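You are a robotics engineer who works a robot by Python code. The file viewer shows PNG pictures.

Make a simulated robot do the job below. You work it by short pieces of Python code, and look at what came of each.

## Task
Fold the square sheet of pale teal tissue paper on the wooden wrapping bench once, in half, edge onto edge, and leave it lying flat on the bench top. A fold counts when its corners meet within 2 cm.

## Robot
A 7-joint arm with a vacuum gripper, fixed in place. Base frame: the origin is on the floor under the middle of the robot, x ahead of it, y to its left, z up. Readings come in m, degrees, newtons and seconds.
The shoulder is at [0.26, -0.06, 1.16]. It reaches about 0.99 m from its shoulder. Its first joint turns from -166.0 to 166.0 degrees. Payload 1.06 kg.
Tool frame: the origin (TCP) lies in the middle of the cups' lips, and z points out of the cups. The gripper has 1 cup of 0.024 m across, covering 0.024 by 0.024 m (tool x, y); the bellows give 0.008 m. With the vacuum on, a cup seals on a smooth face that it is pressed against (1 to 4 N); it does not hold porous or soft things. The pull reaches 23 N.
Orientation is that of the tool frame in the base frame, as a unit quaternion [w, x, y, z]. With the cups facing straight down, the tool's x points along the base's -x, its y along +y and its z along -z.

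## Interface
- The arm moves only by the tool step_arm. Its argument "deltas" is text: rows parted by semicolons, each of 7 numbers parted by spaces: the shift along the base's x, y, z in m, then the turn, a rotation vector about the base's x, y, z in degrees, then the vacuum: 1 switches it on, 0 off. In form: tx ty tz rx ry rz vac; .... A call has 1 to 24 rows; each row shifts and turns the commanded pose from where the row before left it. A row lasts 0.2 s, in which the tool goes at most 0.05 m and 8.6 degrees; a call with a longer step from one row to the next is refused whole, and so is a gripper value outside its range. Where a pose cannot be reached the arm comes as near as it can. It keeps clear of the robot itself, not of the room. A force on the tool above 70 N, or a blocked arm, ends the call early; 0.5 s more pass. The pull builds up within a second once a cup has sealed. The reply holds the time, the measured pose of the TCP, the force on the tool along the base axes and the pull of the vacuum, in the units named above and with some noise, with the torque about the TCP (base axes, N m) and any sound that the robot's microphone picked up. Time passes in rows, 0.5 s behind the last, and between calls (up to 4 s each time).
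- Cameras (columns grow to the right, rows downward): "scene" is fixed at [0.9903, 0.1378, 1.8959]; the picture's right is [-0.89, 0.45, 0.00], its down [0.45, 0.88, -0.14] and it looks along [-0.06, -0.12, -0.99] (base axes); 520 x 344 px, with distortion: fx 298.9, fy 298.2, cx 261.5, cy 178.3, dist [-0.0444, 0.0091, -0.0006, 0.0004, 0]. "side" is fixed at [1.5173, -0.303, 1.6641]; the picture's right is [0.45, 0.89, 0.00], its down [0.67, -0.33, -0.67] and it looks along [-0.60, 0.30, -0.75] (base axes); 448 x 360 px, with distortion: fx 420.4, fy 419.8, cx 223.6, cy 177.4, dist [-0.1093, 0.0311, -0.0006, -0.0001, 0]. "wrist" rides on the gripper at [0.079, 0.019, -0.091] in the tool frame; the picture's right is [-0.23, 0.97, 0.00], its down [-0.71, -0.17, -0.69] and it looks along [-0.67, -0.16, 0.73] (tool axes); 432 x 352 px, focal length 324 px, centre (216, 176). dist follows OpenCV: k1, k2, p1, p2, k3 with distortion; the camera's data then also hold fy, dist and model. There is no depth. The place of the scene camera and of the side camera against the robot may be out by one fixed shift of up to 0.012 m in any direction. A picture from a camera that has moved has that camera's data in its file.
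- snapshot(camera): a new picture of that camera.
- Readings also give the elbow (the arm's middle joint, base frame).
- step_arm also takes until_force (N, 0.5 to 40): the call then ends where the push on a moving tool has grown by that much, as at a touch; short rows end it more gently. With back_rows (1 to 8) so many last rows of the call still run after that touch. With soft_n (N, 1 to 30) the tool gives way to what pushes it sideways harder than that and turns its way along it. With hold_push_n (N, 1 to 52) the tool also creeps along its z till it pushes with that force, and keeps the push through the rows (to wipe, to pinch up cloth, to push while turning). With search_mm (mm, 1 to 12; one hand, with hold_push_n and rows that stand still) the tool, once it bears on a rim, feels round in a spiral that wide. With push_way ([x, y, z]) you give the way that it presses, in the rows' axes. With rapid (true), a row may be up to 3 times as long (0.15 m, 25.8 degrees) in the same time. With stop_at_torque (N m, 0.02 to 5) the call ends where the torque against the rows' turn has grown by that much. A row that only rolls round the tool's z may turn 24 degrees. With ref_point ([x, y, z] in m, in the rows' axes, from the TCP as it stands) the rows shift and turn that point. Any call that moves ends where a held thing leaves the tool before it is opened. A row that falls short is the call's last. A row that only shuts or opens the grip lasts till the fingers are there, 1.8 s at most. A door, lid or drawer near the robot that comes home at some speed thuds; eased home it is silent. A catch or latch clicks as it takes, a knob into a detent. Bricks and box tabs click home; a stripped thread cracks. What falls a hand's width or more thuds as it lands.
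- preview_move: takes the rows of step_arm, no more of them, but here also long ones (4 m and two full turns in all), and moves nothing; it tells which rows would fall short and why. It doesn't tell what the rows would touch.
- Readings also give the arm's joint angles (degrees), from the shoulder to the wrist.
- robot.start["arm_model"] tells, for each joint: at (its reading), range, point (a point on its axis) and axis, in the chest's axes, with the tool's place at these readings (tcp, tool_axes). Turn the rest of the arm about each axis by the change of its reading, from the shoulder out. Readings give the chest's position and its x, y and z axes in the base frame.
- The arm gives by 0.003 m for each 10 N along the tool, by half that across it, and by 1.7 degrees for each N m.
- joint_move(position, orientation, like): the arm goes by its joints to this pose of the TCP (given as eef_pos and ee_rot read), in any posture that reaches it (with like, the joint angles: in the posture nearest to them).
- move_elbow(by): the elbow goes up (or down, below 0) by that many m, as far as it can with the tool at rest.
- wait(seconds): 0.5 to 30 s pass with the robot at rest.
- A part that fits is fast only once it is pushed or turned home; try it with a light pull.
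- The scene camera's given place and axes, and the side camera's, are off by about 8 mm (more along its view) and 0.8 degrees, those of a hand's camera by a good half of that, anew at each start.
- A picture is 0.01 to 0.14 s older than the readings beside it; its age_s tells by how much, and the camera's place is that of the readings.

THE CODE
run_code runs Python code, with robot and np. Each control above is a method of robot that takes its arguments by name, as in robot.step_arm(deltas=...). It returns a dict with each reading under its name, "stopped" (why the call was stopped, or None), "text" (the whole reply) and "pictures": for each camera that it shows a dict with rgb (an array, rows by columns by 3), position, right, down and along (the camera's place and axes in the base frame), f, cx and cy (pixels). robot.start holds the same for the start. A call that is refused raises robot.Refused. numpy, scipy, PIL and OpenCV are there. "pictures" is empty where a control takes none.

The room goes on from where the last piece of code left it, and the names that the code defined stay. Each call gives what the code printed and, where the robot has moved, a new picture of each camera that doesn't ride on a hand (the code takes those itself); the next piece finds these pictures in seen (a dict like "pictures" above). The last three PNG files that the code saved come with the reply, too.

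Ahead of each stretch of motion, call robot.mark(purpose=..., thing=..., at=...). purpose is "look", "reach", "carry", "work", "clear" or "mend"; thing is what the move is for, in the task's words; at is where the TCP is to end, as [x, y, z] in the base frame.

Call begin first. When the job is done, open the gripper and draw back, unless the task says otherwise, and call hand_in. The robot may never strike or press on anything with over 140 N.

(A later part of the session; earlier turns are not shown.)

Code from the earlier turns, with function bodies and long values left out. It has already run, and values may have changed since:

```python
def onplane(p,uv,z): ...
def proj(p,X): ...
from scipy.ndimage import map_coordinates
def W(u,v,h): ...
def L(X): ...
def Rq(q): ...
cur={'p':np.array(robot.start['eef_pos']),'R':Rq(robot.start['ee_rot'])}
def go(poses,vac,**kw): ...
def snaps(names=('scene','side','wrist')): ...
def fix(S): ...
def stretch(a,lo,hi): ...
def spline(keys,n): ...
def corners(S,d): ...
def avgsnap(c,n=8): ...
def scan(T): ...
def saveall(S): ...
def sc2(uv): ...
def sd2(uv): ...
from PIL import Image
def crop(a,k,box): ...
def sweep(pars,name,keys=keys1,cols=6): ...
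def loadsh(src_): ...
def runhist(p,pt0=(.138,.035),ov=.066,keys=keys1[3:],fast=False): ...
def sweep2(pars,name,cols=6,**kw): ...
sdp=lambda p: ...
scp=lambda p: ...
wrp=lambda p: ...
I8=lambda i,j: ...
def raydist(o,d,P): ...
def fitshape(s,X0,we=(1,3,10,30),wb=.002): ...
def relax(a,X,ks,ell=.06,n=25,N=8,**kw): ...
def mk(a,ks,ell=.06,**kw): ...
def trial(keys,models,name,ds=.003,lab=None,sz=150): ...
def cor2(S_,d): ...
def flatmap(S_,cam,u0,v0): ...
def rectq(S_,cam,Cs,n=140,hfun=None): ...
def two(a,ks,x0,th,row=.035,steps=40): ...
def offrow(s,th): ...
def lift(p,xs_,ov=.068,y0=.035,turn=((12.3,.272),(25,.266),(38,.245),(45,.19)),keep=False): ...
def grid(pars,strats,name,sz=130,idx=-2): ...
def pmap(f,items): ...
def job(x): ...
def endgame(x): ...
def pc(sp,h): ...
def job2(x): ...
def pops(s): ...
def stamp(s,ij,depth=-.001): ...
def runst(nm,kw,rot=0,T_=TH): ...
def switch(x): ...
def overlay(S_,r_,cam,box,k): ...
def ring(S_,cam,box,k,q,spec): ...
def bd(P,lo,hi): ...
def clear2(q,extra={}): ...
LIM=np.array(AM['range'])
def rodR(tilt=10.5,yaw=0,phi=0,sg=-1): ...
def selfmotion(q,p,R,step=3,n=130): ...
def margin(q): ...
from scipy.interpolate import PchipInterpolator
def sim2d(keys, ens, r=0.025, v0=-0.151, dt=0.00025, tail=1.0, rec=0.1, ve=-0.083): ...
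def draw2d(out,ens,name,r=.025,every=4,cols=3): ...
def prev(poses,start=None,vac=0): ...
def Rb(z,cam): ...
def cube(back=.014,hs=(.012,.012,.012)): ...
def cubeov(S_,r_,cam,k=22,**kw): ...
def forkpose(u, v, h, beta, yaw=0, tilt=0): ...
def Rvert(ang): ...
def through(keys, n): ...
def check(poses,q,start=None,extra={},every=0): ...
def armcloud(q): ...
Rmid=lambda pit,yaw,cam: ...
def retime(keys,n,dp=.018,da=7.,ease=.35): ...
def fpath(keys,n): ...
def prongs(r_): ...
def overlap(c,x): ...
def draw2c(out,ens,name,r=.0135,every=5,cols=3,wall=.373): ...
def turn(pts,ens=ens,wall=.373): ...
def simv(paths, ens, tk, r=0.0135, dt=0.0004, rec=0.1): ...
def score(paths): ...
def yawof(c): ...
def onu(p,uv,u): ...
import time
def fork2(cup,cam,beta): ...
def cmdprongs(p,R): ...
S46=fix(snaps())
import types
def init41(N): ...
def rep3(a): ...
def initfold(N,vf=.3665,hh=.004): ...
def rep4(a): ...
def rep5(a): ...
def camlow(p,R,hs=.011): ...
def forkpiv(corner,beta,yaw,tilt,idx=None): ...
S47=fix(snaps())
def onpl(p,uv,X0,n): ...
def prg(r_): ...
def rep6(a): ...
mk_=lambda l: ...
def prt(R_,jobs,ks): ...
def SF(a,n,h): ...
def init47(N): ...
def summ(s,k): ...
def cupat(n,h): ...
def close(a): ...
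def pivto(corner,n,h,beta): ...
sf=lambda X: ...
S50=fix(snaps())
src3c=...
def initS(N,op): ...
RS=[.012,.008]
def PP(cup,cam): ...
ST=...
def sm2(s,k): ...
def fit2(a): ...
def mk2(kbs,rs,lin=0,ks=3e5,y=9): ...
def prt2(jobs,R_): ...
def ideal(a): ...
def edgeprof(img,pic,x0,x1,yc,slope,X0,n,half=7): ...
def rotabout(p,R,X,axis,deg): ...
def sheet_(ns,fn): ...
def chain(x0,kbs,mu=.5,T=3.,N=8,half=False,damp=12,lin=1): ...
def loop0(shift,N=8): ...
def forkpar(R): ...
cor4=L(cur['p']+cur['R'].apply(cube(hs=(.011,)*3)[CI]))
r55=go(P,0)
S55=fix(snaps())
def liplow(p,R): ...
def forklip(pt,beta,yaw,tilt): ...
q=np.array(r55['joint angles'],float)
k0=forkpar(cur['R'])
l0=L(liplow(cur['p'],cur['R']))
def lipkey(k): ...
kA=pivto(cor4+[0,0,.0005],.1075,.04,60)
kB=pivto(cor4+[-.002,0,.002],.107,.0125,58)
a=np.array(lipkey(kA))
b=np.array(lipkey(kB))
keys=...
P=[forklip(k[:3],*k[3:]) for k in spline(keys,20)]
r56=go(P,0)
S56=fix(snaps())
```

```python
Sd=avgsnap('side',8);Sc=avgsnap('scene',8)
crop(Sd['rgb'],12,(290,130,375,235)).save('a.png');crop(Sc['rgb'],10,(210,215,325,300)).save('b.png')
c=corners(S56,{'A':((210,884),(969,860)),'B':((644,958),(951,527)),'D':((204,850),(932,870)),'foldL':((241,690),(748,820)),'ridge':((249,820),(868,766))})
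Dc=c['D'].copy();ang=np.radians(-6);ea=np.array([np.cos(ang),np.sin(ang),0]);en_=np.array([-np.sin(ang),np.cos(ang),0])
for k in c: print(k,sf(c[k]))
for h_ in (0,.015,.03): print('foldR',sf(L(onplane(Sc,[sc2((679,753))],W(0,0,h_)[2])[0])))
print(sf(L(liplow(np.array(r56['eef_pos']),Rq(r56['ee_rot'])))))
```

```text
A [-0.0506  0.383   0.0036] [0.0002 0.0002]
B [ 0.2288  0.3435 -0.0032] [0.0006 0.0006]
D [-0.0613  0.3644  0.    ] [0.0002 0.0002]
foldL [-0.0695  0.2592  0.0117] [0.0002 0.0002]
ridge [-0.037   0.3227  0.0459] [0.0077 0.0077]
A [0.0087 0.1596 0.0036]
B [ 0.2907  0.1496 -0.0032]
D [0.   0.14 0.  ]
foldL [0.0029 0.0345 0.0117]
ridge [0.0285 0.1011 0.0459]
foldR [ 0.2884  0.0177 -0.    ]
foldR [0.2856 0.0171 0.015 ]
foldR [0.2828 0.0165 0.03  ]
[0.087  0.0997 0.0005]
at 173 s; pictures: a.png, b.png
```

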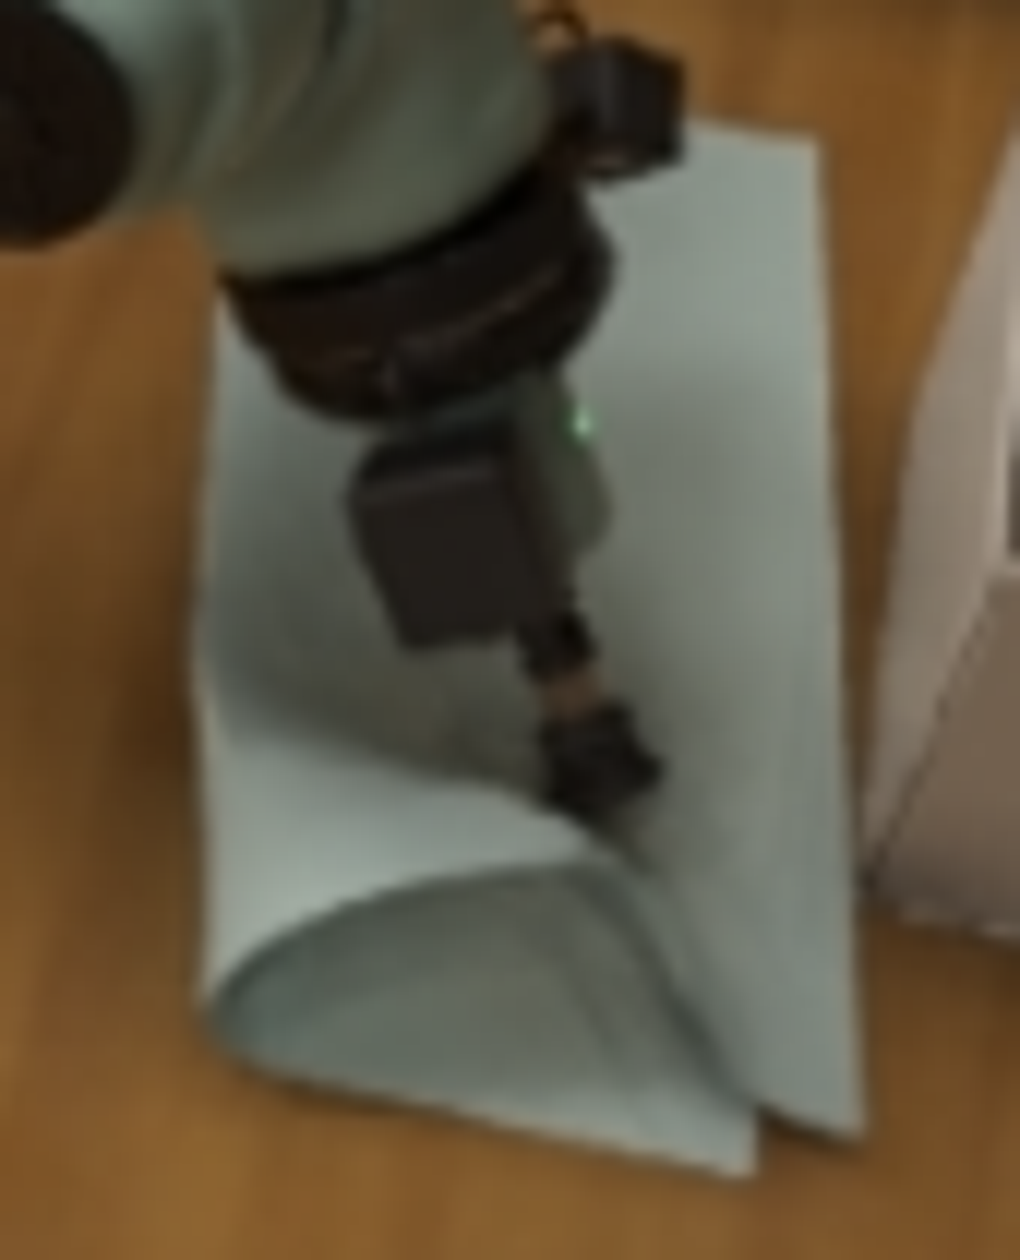

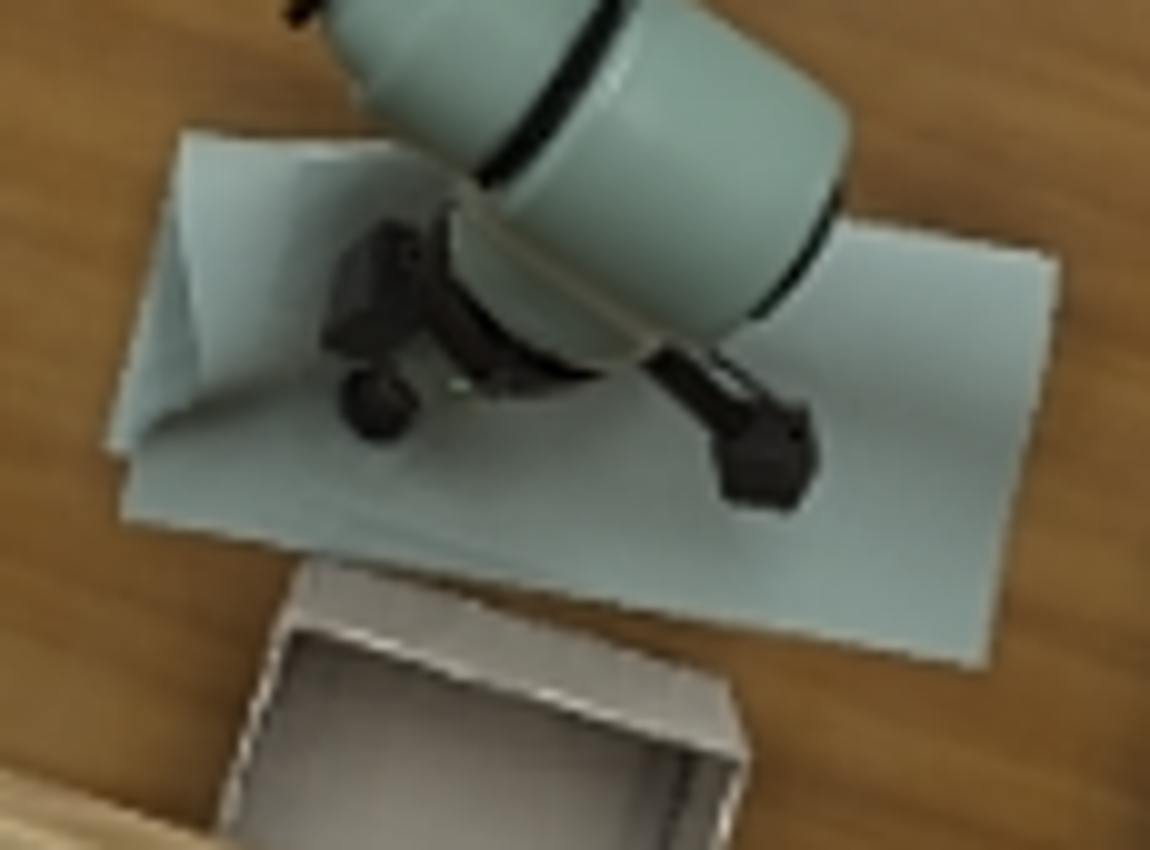

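```python
def sil(pic,Dc_,an,as_,n0=-.02,n1=.06,h=.015,axis=0):
    a_=np.radians(an);e_=np.array([np.cos(a_),np.sin(a_),0]);n_=np.array([-np.sin(a_),np.cos(a_),0]);img=np.asarray(pic['rgb'],float);t=(img[...,2]-img[...,0]*.62)/(img[...,1]+10);out=[]
    for a in as_:
        ns=np.arange(n0,n1,.0004);X=[W(*(np.array(Dc_)*[1,1,0]+(e_*a+n_*(n-.14) if axis==0 else e_*n+n_*(a-.14))+[0,0,h])) for n in ns];px=proj(pic,np.array(X));v=map_coordinates(img[...,2],[px[:,1],px[:,0]],order=1);lo=np.median(v[:12]);k=np.nonzero(v>lo+25)[0]
        if len(k)==0: out.append(np.nan);continue
        hi=v[min(k[0]+18,len(v)-1)];k=np.nonzero(v>(lo+hi)/2)[0][0];out.append(ns[k])
    return np.array(out)
as_=np.arange(.01,.28,.015);print('    ',(as_*1e3).round().astype(int))
for nm,S_,D_,an in (('46',S46,(-.0844,.3084,0),14.3),('47',S47,(-.0827,.3124,0),12.29),('50',S50,(-.0731,.3473,0),.3),('55',S55,(-.0628,.3603,0),-5.8),('56',S56,(-.0613,.3644,0),-6)):
    print(nm,' '.join('%5.1f'%(1e3*x) for x in sil(S_['scene'],D_,an,as_)))
ns_=np.arange(.025,.15,.01);Sc=avgsnap('scene',8)
print((ns_*1e3).round());a_=np.radians(-6)
def edgeR(pic,D_,an):
    a_=np.radians(an);e_=np.array([np.cos(a_),np.sin(a_),0]);n_=np.array([-np.sin(a_),np.cos(a_),0]);img=np.asarray(pic['rgb'],float)[...,2];o=[]
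    for n in ns_:
        aa=np.arange(.305,.27,-.0002);px=proj(pic,np.array([W(*(np.array(D_)+e_*a+n_*(n-.14))) for a in aa]));v=map_coordinates(img,[px[:,1],px[:,0]],order=1);o.append(aa[np.nonzero(v>(v[:10].mean()+v[-10:].mean())/2)[0][0]])
    return np.array(o)
print((edgeR(Sc,(-.0613,.3644,0),-6)*1e3).round(1))
crop(stretch(Sc['rgb'],70,170),12,(215,220,320,295)).save('b.png')
```

```text
[ 10  25  40  55  70  85 100 115 130 145 160 175 190 205 220 235 250 265 280]
46   6.0   5.6   5.2   4.8   4.0   3.6   3.2 -20.0  11.2   nan   2.4   nan   nan   nan -20.0  34.0  26.0  18.8   nan
47  17.2  15.6  14.4  12.8  11.6  10.4   9.2   8.0   2.4   nan   nan   0.8  -3.2   nan   nan   nan   nan   nan   nan
50  16.0  14.4  12.8  11.2   9.6  33.6 -20.0  24.0  14.8  11.6 -18.0 -10.8  31.2   nan   nan   nan   nan   nan   nan
55  20.8  19.2  17.6  16.0  14.0  12.8  12.0  11.2   9.6   8.8   8.8   8.0   7.2   6.0   0.0 -12.0   nan   nan   nan
56  33.6  33.2  30.0   nan   nan   nan   nan   nan -11.2   nan   nan   nan   nan -15.6  18.8  18.4  18.0  17.2  16.4
[ 25.  35.  45.  55.  65.  75.  85.  95. 105. 115. 125. 135. 145.]
[289.  289.2 290.  289.8 290.4 289.4 288.4 287.6 287.6 287.6 288.  288.  288.4]
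at 173 s; pictures: b.png
```

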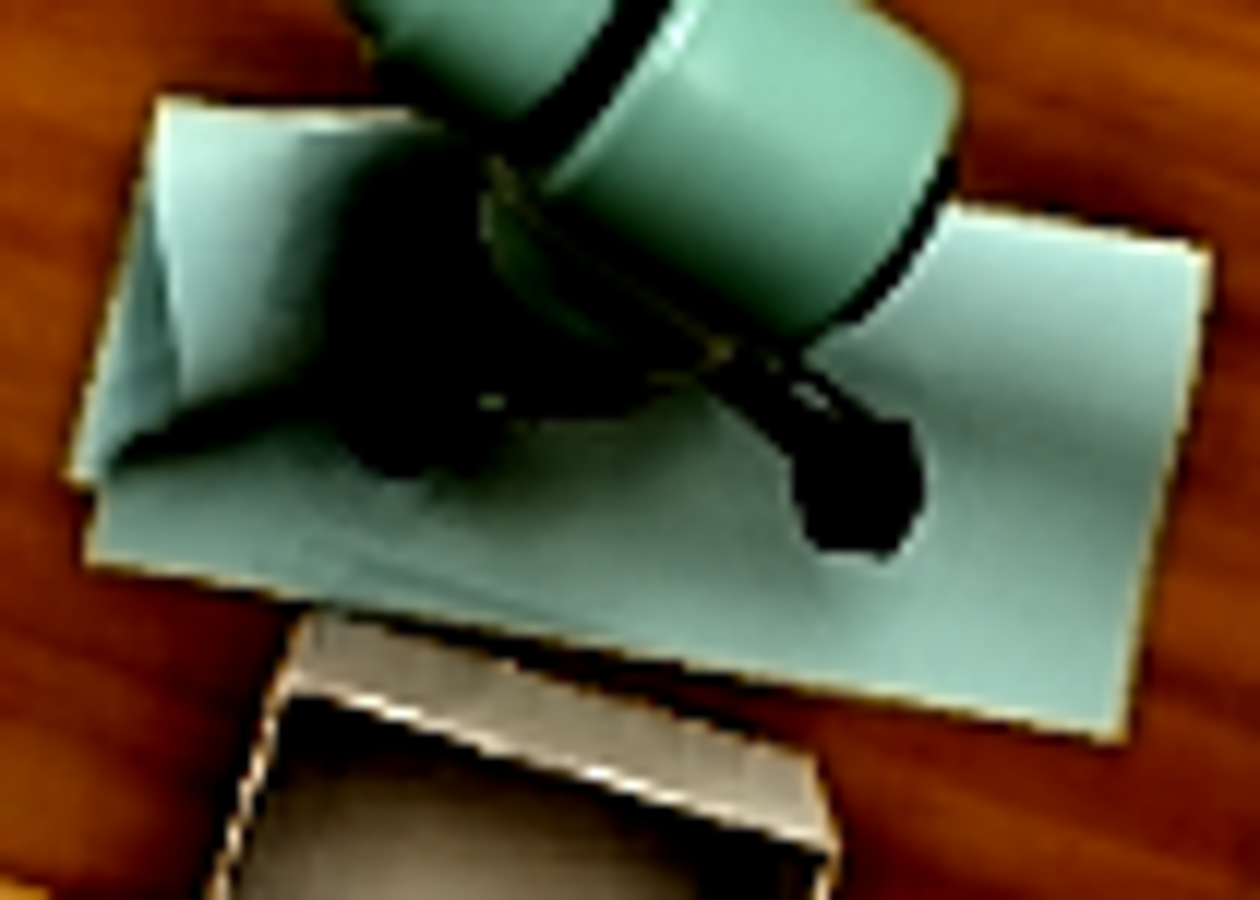

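```python
q=np.array(r56['joint angles'],float)
k0=forkpar(cur['R']);l0=L(liplow(cur['p'],cur['R']));print(k0,l0)
mv=lambda a_,n_,h_:l0+ea*a_+en_*n_+[0,0,h_]
keys=[(0,*l0,*k0),(.25,*mv(-.0005,-.002,0),*k0),(.9,*mv(-.004,-.012,.002),k0[0]+1,k0[1],k0[2]-3),(1.6,*mv(-.005,-.015,.015),k0[0]+5,k0[1],k0[2]-12),(2.3,*mv(-.005,-.016,.031),k0[0]+9,k0[1],k0[2]-20),(2.6,*mv(-.005,-.016,.034),k0[0]+10,k0[1],k0[2]-21)]
P=[forklip(k[:3],*k[3:]) for k in spline(keys,13)];qn=check(P,q)
print([sf(camlow(p,R)[0]) for p,R in P[::3]])
robot.mark(purpose='work',thing='top layer of the tissue paper',at=[float(x) for x in P[-1][0]])
r57=go(P,0)
S57=fix(snaps()); saveall(S57); print(sf(L(liplow(np.array(r57['eef_pos']),Rq(r57['ee_rot'])))),camlow(np.array(r57['eef_pos']),Rq(r57['ee_rot']))[:2])
```

```text
[ 48.         -14.29822311  29.26436864] [0.02066993 0.31477823 0.0003    ]
step 0.005 3.2 margin 22 dq 2 err 0.0000 {'bench': (0.0, 'tool', 0), 'cart': (0.117, 'upper', 0), 'box': (0.04, 'tool', 0), 'disp': (0.137, 'cam', 10), 'shelf': (0.093, 'fend', 12)} 
   q [  0  87  72  42  64 -49 -88] elbow [ 0.14 -0.15  0.27] wrist [0.116 0.205 0.175] fore-end [0.065 0.207 0.22 ]
[array([0.1959, 0.0878, 0.0551]), array([0.1942, 0.0775, 0.0521]), array([0.1965, 0.0716, 0.0472]), array([0.1987, 0.0678, 0.0451]), array([0.199 , 0.0663, 0.0464])]
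t 176.1 L [0.0089 0.3045 0.0439] z [-0.548  0.507 -0.665] F [-0.1, -0.3, 0.4] pull 0.0 stop None q [0.8, 87.1, 73.4, 42.8, 62.5, -49.8, -86.9]
[0.0825 0.083  0.035 ] [[0.12979934 0.27023542 0.04693853]
 [0.15103535 0.26514454 0.04960596]]
at 176 s; pictures: scene, side, wrist.png, scene.png, side.png
```

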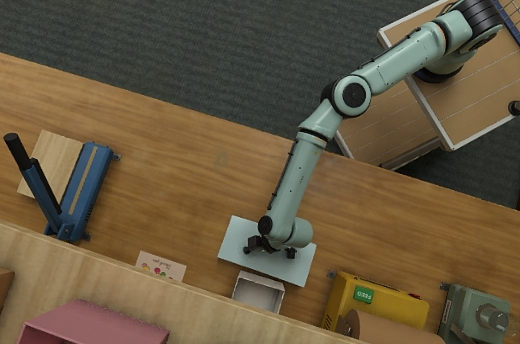

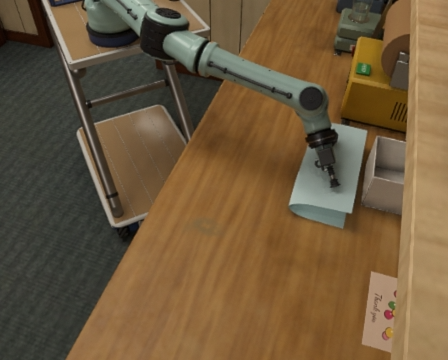

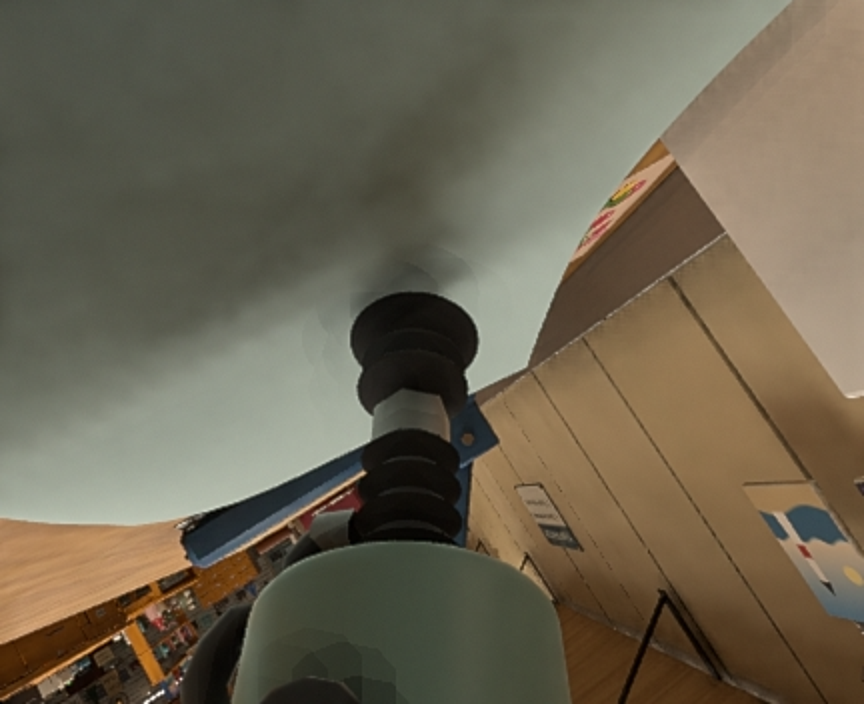

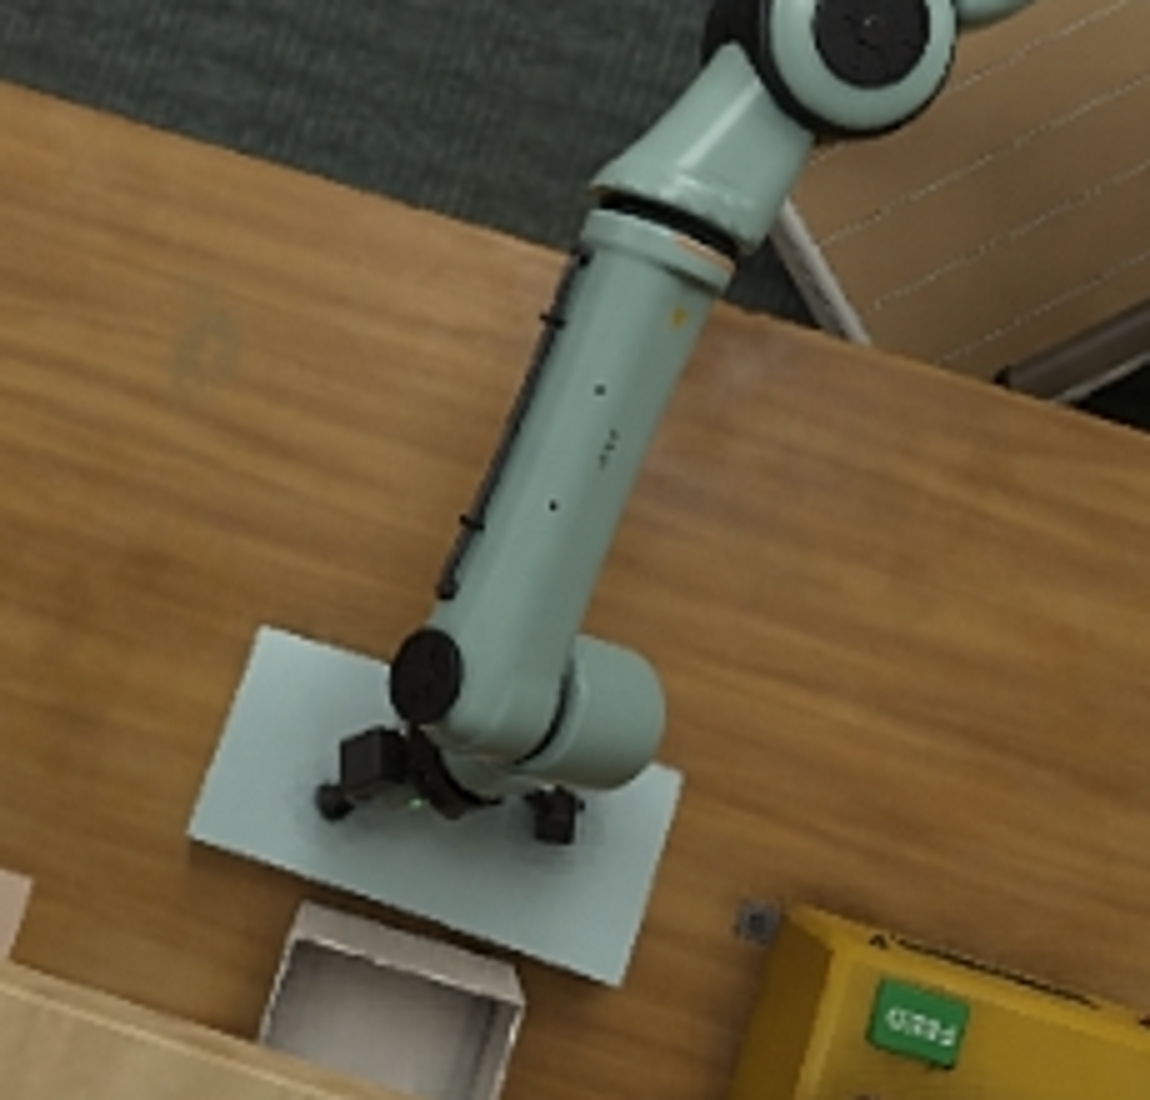

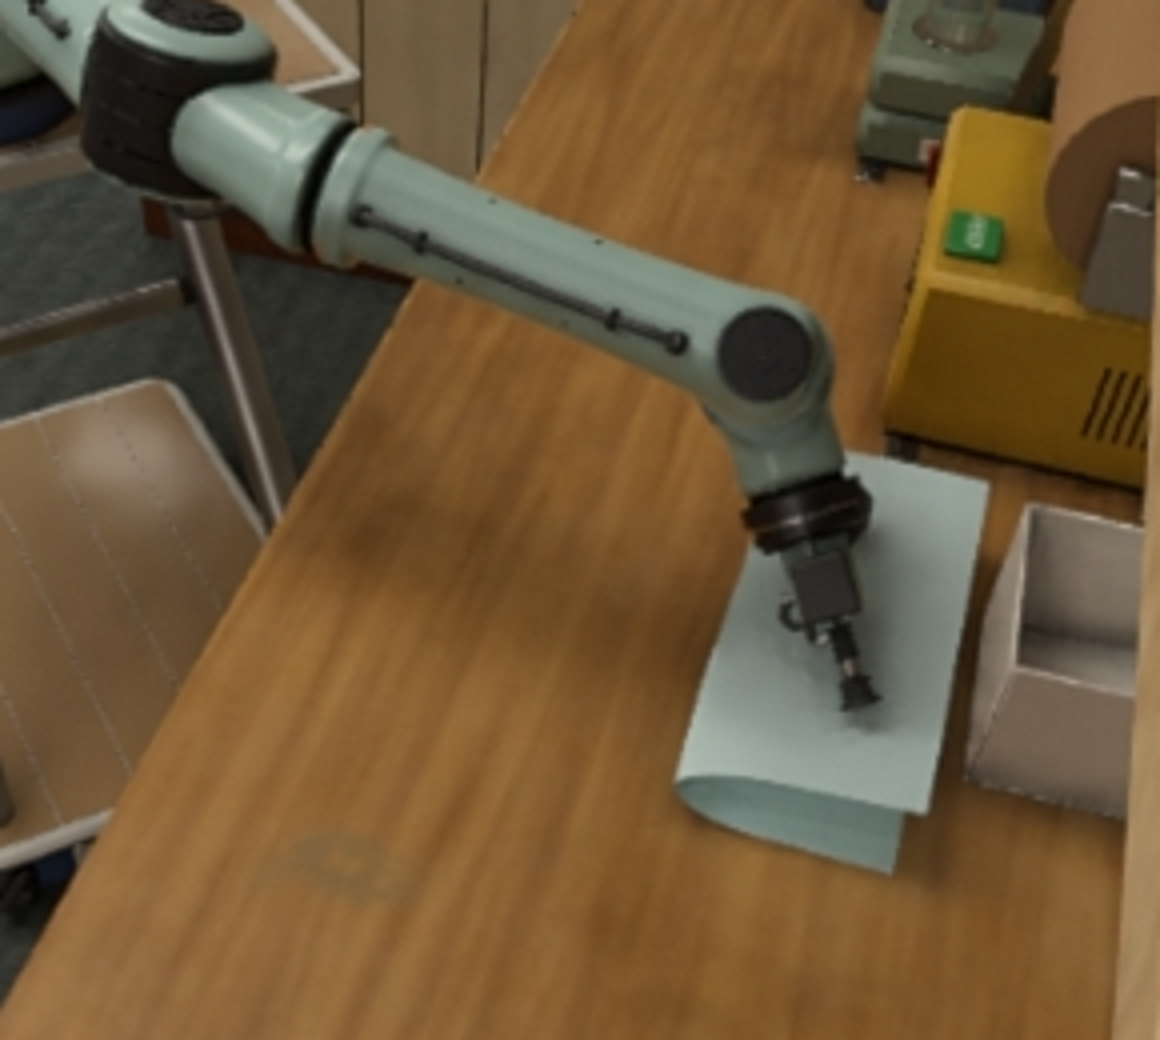

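```python
Sd=avgsnap('side',8);Sc=avgsnap('scene',8)
crop(Sd['rgb'],10,(270,110,385,235)).save('a.png');crop(Sc['rgb'],10,(210,198,325,300)).save('b.png')
c=corners(S57,{'A':((187,835),(928,813)),'B':((620,987),(991,482)),'foldL':((262,626),(675,785))})
Dc=L(onplane(Sd,[sd2((891,873))],W(0,0,-.0015)[2])[0]);print('D',Dc)
ang=np.arctan2(*(c['B']-c['A'])[[1,0]]);ea=np.array([np.cos(ang),np.sin(ang),0]);en_=np.array([-np.sin(ang),np.cos(ang),0]);print(np.degrees(ang))
for k in c: print(k,sf(c[k]))
print(sf(L(liplow(np.array(r57['eef_pos']),Rq(r57['ee_rot'])))),[sf(x) for x in camlow(np.array(r57['eef_pos']),Rq(r57['ee_rot']))[:2]])
oa=(c['A']-Dc)@ea;pr=[]
for px,w in [((928,813),1),((860,799),.9),((790,783),.8),((735,775),.7),((695,775),.55),((675,785),.35),((690,806),.15),((730,829),.05),((800,851),0),((891,873),0)]:
    X=onpl(Sd,sd2(px),Dc+ea*oa*w,ea);pr.append(sf(X)[1:]);print(px,pr[-1])
print('len',np.linalg.norm(np.diff(pr,axis=0),axis=1).cumsum().round(3))
```

```text
A [-0.0691  0.3493  0.0562] [0.0003 0.0003]
B [0.2071 0.3553 0.0594] [0.0003 0.0003]
foldL [-0.0683  0.2156  0.0238] [0. 0.]
D [-0.06954714  0.34295055 -0.0015    ]
1.2537750773327008
A [0.0006 0.1463 0.0562]
B [0.2768 0.1463 0.0594]
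foldL [-0.0015  0.0127  0.0238]
[0.0834 0.0943 0.035 ] [array([0.1977, 0.0629, 0.0469]), array([0.2188, 0.0574, 0.0496])]
(928, 813) [0.1466 0.0563]
(860, 799) [0.1107 0.0525]
(790, 783) [0.0729 0.0498]
(735, 775) [0.0433 0.044 ]
(695, 775) [0.0222 0.0348]
(675, 785) [0.0126 0.0216]
(690, 806) [0.0232 0.0072]
(730, 829) [ 0.048 -0.003]
(800, 851) [ 0.0888 -0.0048]
(891, 873) [ 0.14   -0.0015]
len [0.036 0.074 0.104 0.127 0.143 0.161 0.188 0.229 0.28 ]
at 177 s; pictures: a.png, b.png
```

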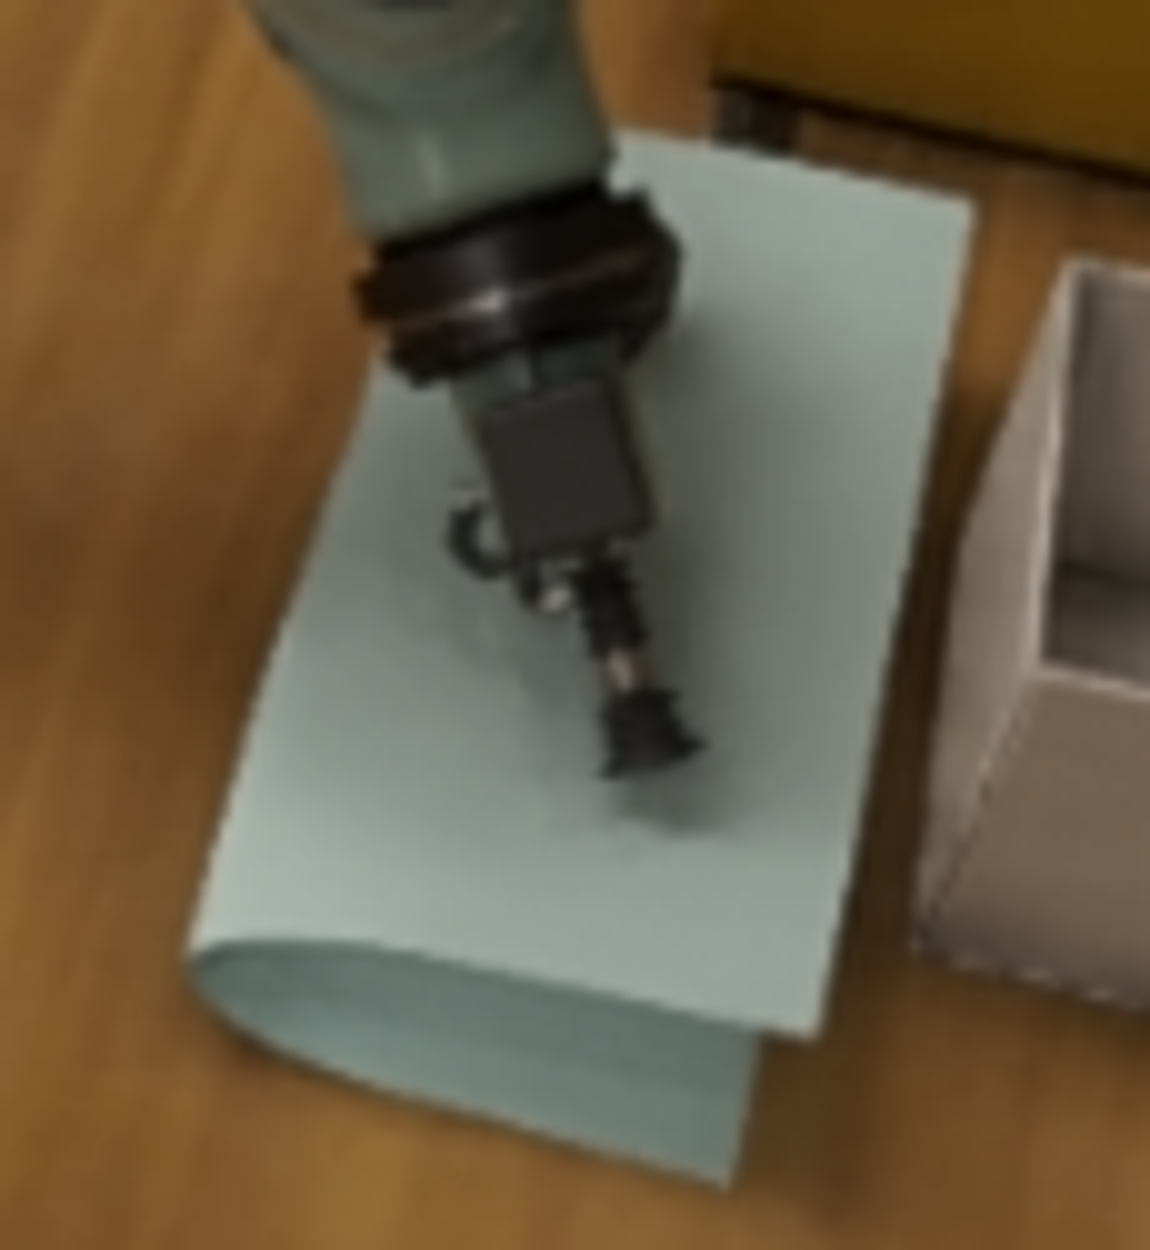

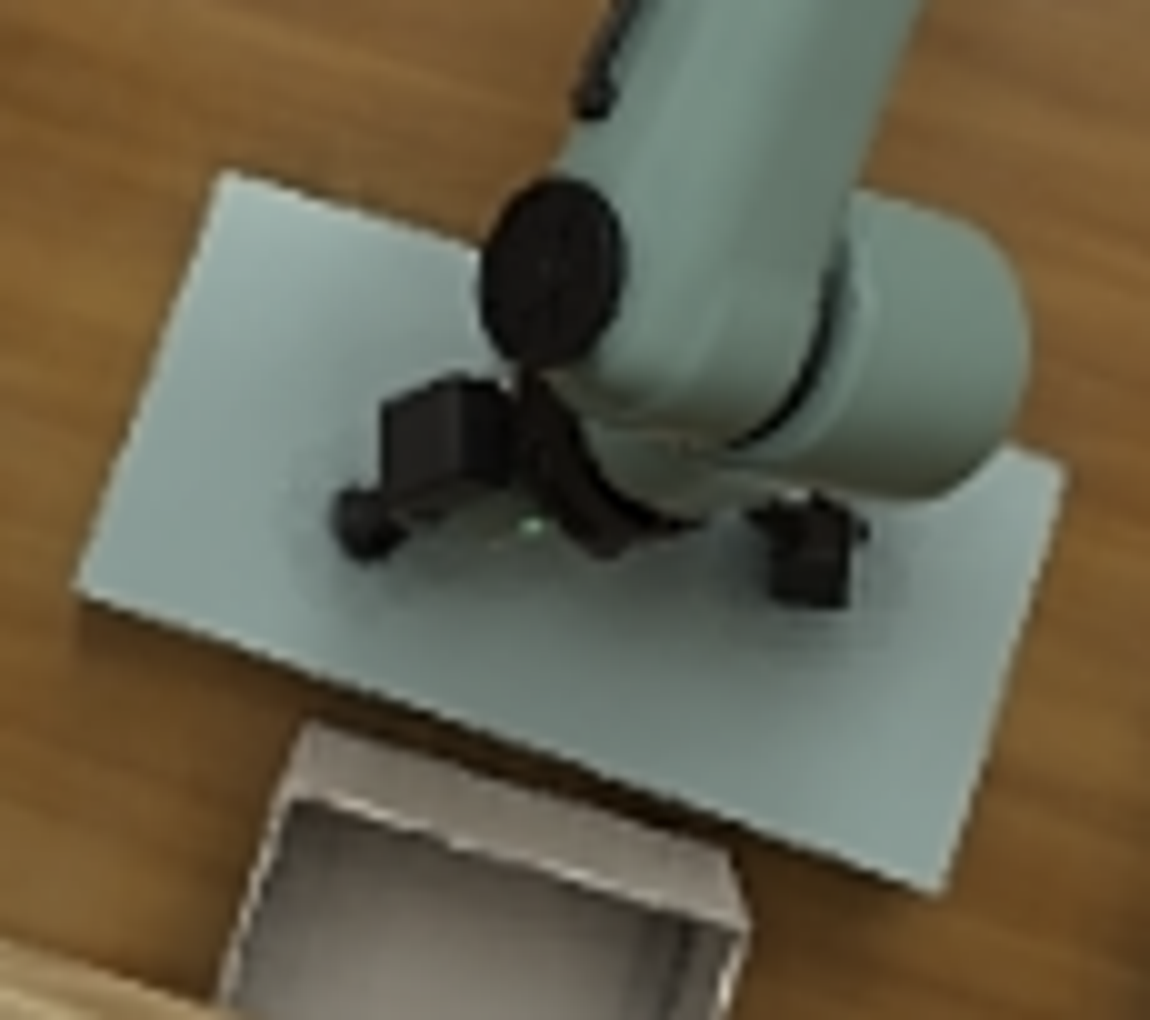

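```python
src3d=src3c.replace("s.r=en[:,6];","s.r=en[:,6];s.kc=en[:,7];")
src3d=src3d.replace("sc=on/np.maximum(on.sum(0),1);Nn=np.maximum(1e6*(r-d)-400*vn,0)*sc;","sc=on/np.maximum(on.sum(0),1);Nn=np.maximum(s.kc*(r-d)*np.sqrt(np.maximum(on.sum(0),1))*2-400*vn,0)*sc;")
src3d=src3d.replace("Nb=np.maximum(-2e5*zz-400*V[2],0)","Nb=np.maximum(-s.kc*zz-300*V[2],0)")
src3d=src3d.replace("dg=diag if diag<2 else (i+j)%2","dg=diag if diag<2 else (i+j+diag)%2")
m3=types.ModuleType('m3');exec(src3d,m3.__dict__)
ST[54]=PP((.088,.011,.0055),(.215,.057,.0044));ST[55]=PP((.1,.1,.1),(.2267,.068,.0032));ST[57]=PP((.0834,.0943,.035),(.2,.062,.047));ST[51]=PP((.089,.011,-.001),(.21,.052,.002))
OBV={45:(23,12,0,13),46:(55,20,49,2),47:(88,35,89,0),48:(30,7,28,11),49:(13,9,10,1),50:(77,28,77,0),57:(57,24,57,60)}
def sm3(s,k):
    N=s.N;X=s.X[:,:,k].T.reshape(N+1,N+1,3);g=(X[:N//2,0,2]-X[:N//2:-1,0,2]).max();return 1e3*np.array([g,X[N//2,0,2],X[0,0,2],X[0,N,2]])
def fit3(a):
    N,dg,en=a;s=m3.M3(en,N,dg);s.wall=0;dt=4e-4;out={};rec=lambda st:out.__setitem__(st,np.array([sm3(s,k) for k in range(s.K)]))
    s.init(initS(N,.25));s.damp=25;s.run([0,.4],[ST[45]]*2,RS,dt);rec(45);s.damp=8
    s.run([0,.3,.5],[ST[45],ST[46],ST[46]],RS,dt);rec(46)
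    s.run([0,.2,.6],[ST[46],ST[47],ST[47]],RS,dt);rec(47)
    s.init(initS(N,.25));s.damp=25;s.run([0,.4],[ST[48]]*2,RS,dt);rec(48);s.damp=10
    s.run([0,.2,.5],[ST[48],ST[49],ST[49]],RS,dt);rec(49)
    s.run([0,.3,.7],[ST[49],ST[50],ST[50]],RS,dt);rec(50)
    p57=np.array([(.146,.04),(.111,.036),(.076,.034),(.043,.034),(.0126,.02),(.04,.001),(.07,0),(.105,0),(.14,0)]);pr=PchipInterpolator(np.arange(9),p57)(np.linspace(0,8,N+1))
    s.init(np.array([(.28*i/N,*pr[j]) for j in range(N+1) for i in range(N+1)]));s.damp=15;s.run([0,.7],[ST[57]]*2,RS,dt);rec(57)
    return out
def prt3(jobs,R_,top=14):
    rows=[]
    for jb,o in zip(jobs,R_):
        for k,e in enumerate(jb[2]):
            err=np.sqrt(np.mean([(o[st][k]-OBV[st])**2 for st in OBV]));rows.append((err,'%2d %d kb%.2f l%.1f ks%.0e r%.4f kc%.0e'%(jb[0],jb[1],e[0],e[1],e[4],e[6],e[7]),' |'.join('%3d%3d%4d%3d'%tuple(o[st][k]) for st in OBV)))
    print(' '*45,' |'.join('%3d%3d%4d%3d'%v for v in OBV.values()))
    for r_ in sorted(rows,key=lambda r:np.nan_to_num(r[0],nan=999))[:top]: print('%4.1f'%r_[0],r_[1],' ',r_[2])
en=[(kb,0,.3,1.,ks,9,.001,kc) for kb in (.45,.6,.8,1.1) for ks in (1e5,1e6) for kc in (2e4,6e4,2e5)]
jobs=[(8,dg,en) for dg in (0,1,2,3)]
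t0=time.time();R11=pmap(fit3,jobs);print(time.time()-t0);prt3(jobs,R11,20)
```

```text
83.82172703742981
                                               23 12   0 13 | 55 20  49  2 | 88 35  89  0 | 30  7  28 11 | 13  9  10  1 | 77 28  77  0 | 57 24  57 60
26.8  8 0 kb1.10 l0.0 ks1e+06 r0.0010 kc2e+05     9  0   3  1 | 50 14  49  1 |121 41 128 28 | 55  8  55  1 |  3  0   2  1 |  3  0   1  1 | 52  7  31 21
27.0  8 1 kb1.10 l0.0 ks1e+05 r0.0010 kc2e+05    11 11   1  2 | 46 35  37  1 |114 74 116 10 | 56 28  56 10 |  2  1   1  1 |  3  2   1  1 | 42 49  15 48
27.2  8 0 kb1.10 l0.0 ks1e+05 r0.0010 kc2e+05    10  0   3  1 | 53 12  51  1 |122 26 124 27 | 68  5  68  2 |  3  0   2  1 |  3  0   1  1 | 55 10  35 28
27.5  8 1 kb1.10 l0.0 ks1e+06 r0.0010 kc2e+05    10  9   1  2 | 44 28  38  1 |133 57 134 19 | 41 20  40  6 |  2  1   1  1 |  3  2   1  1 | 40 47  11 43
28.3  8 2 kb1.10 l0.0 ks1e+06 r0.0010 kc2e+05     8  3   1  1 | 51 23  47  1 |136 55 138 14 | 64 17  64  5 |  2  0   1  1 |  2  0   1  1 | 45 24  22 37
28.7  8 3 kb1.10 l0.0 ks1e+06 r0.0010 kc2e+05    10  4   1  1 | 52 24  47  1 |144 53 147 26 | 53 15  53  1 |  3  0   1  1 |  3  0   1  1 | 49 26  21 38
28.9  8 3 kb1.10 l0.0 ks1e+05 r0.0010 kc2e+05    10  4   1  1 | 51 24  44  1 |141 51 143 28 | 66 17  66  3 |  3  0   1  1 |  3  0   1  1 | 53 29  25 42
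29.7  8 2 kb1.10 l0.0 ks1e+05 r0.0010 kc2e+05     8  4   1  1 | 51 23  43  1 |132 55 135 17 | 81 20  81  7 |  2  0   1  1 |  2  0   1  1 | 49 29  25 40
34.8  8 1 kb1.10 l0.0 ks1e+05 r0.0010 kc6e+04    13 13   1  2 | 48 39  37  1 | 76132 156  5 | 74 29  74 20 |  2  1   1  1 |  3  2   1  1 | 43 51  20 57
36.0  8 3 kb0.80 l0.0 ks1e+05 r0.0010 kc2e+05     3  0   1  1 |  3  0   1  1 |  3  0   1  1 | 43 16  40  1 |  3  0   1  1 |  3  0   1  1 | 52 27  21 34
36.1  8 3 kb0.80 l0.0 ks1e+06 r0.0010 kc2e+05     3  0   1  1 |  3  0   1  1 |  3  0   1  1 | 39 15  35  1 |  3  0   1  1 |  3  0   1  1 | 47 24  17 34
36.2  8 3 kb0.60 l0.0 ks1e+06 r0.0010 kc2e+04     3  0   1  1 |  3  0   1  1 |  3  0   1  1 | 45 16  35  0 |  3  0   1  1 |  3  0   1  1 | 50 23  19 37
36.2  8 3 kb0.80 l0.0 ks1e+06 r0.0010 kc6e+04     3  0   1  1 |  3  0   1  1 |  3  0   1  1 | 46 16  44  1 |  3  0   1  1 |  3  0   1  1 | 49 24  19 37
36.2  8 3 kb0.60 l0.0 ks1e+05 r0.0010 kc6e+04     3  0   1  1 |  3  0   1  1 |  3  0   1  1 | 36 14  24  1 |  3  0   1  1 |  3  0   1  1 | 52 27  17 29
36.2  8 3 kb0.60 l0.0 ks1e+05 r0.0010 kc2e+04     3  0   1  1 |  3  0   1  1 |  3  0   1  1 | 49 16  41  0 |  3  0   1  1 |  3  0   1  1 | 53 27  20 37
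36.3  8 3 kb0.60 l0.0 ks1e+06 r0.0010 kc6e+04     3  0   1  1 |  3  0   1  1 |  3  0   1  1 | 35 15  22  1 |  3  0   1  1 |  3  0   1  1 | 47 23  15 31
36.3  8 3 kb0.60 l0.0 ks1e+05 r0.0010 kc2e+05     3  0   1  1 |  3  0   1  1 |  3  0   1  1 | 32 14  18  1 |  3  0   1  1 |  3  0   1  1 | 52 26  16 26
36.3  8 1 kb0.80 l0.0 ks1e+05 r0.0010 kc6e+04     3  2   1  1 |  3  2   1  1 |  3  2   1  1 | 39 26  27  1 |  2  1   1  1 |  3  2   1  1 | 43 45  13 49
36.4  8 0 kb0.80 l0.0 ks1e+05 r0.0010 kc2e+05     3  0   1  1 |  3  0   1  1 |  3  0   1  1 | 46  5  45  1 |  3  0   1  1 |  3  0   1  1 | 53 10  32 21
36.4  8 3 kb0.80 l0.0 ks1e+05 r0.0010 kc6e+04     3  0   1  1 |  3  0   1  1 |  3  0   1  1 | 54 17  53  1 |  3  0   1  1 |  3  0   1  1 | 53 28  22 39
at 177 s; pictures: none, as the robot has not moved
```

```python
def pair(ns,fn,bs=(110,110,300,300),bc=(170,100,340,250),k=4):
    w=(bs[2]-bs[0])*k;h=(bs[3]-bs[1])*k;im=Image.new('RGB',(w+(bc[2]-bc[0])*k,h*len(ns)))
    for i,n in enumerate(ns):
        S_=globals()[n];im.paste(crop(S_['side']['rgb'],k,bs),(0,i*h));im.paste(crop(S_['scene']['rgb'],k,bc),(w,i*h))
    im.save(fn)
pair(['S10','S19'],'a.png');pair(['S31','S36'],'b.png');pair(['S38','S33'],'c.png',bs=(130,60,320,250))
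```

```text
at 177 s; pictures: a.png, b.png, c.png
```

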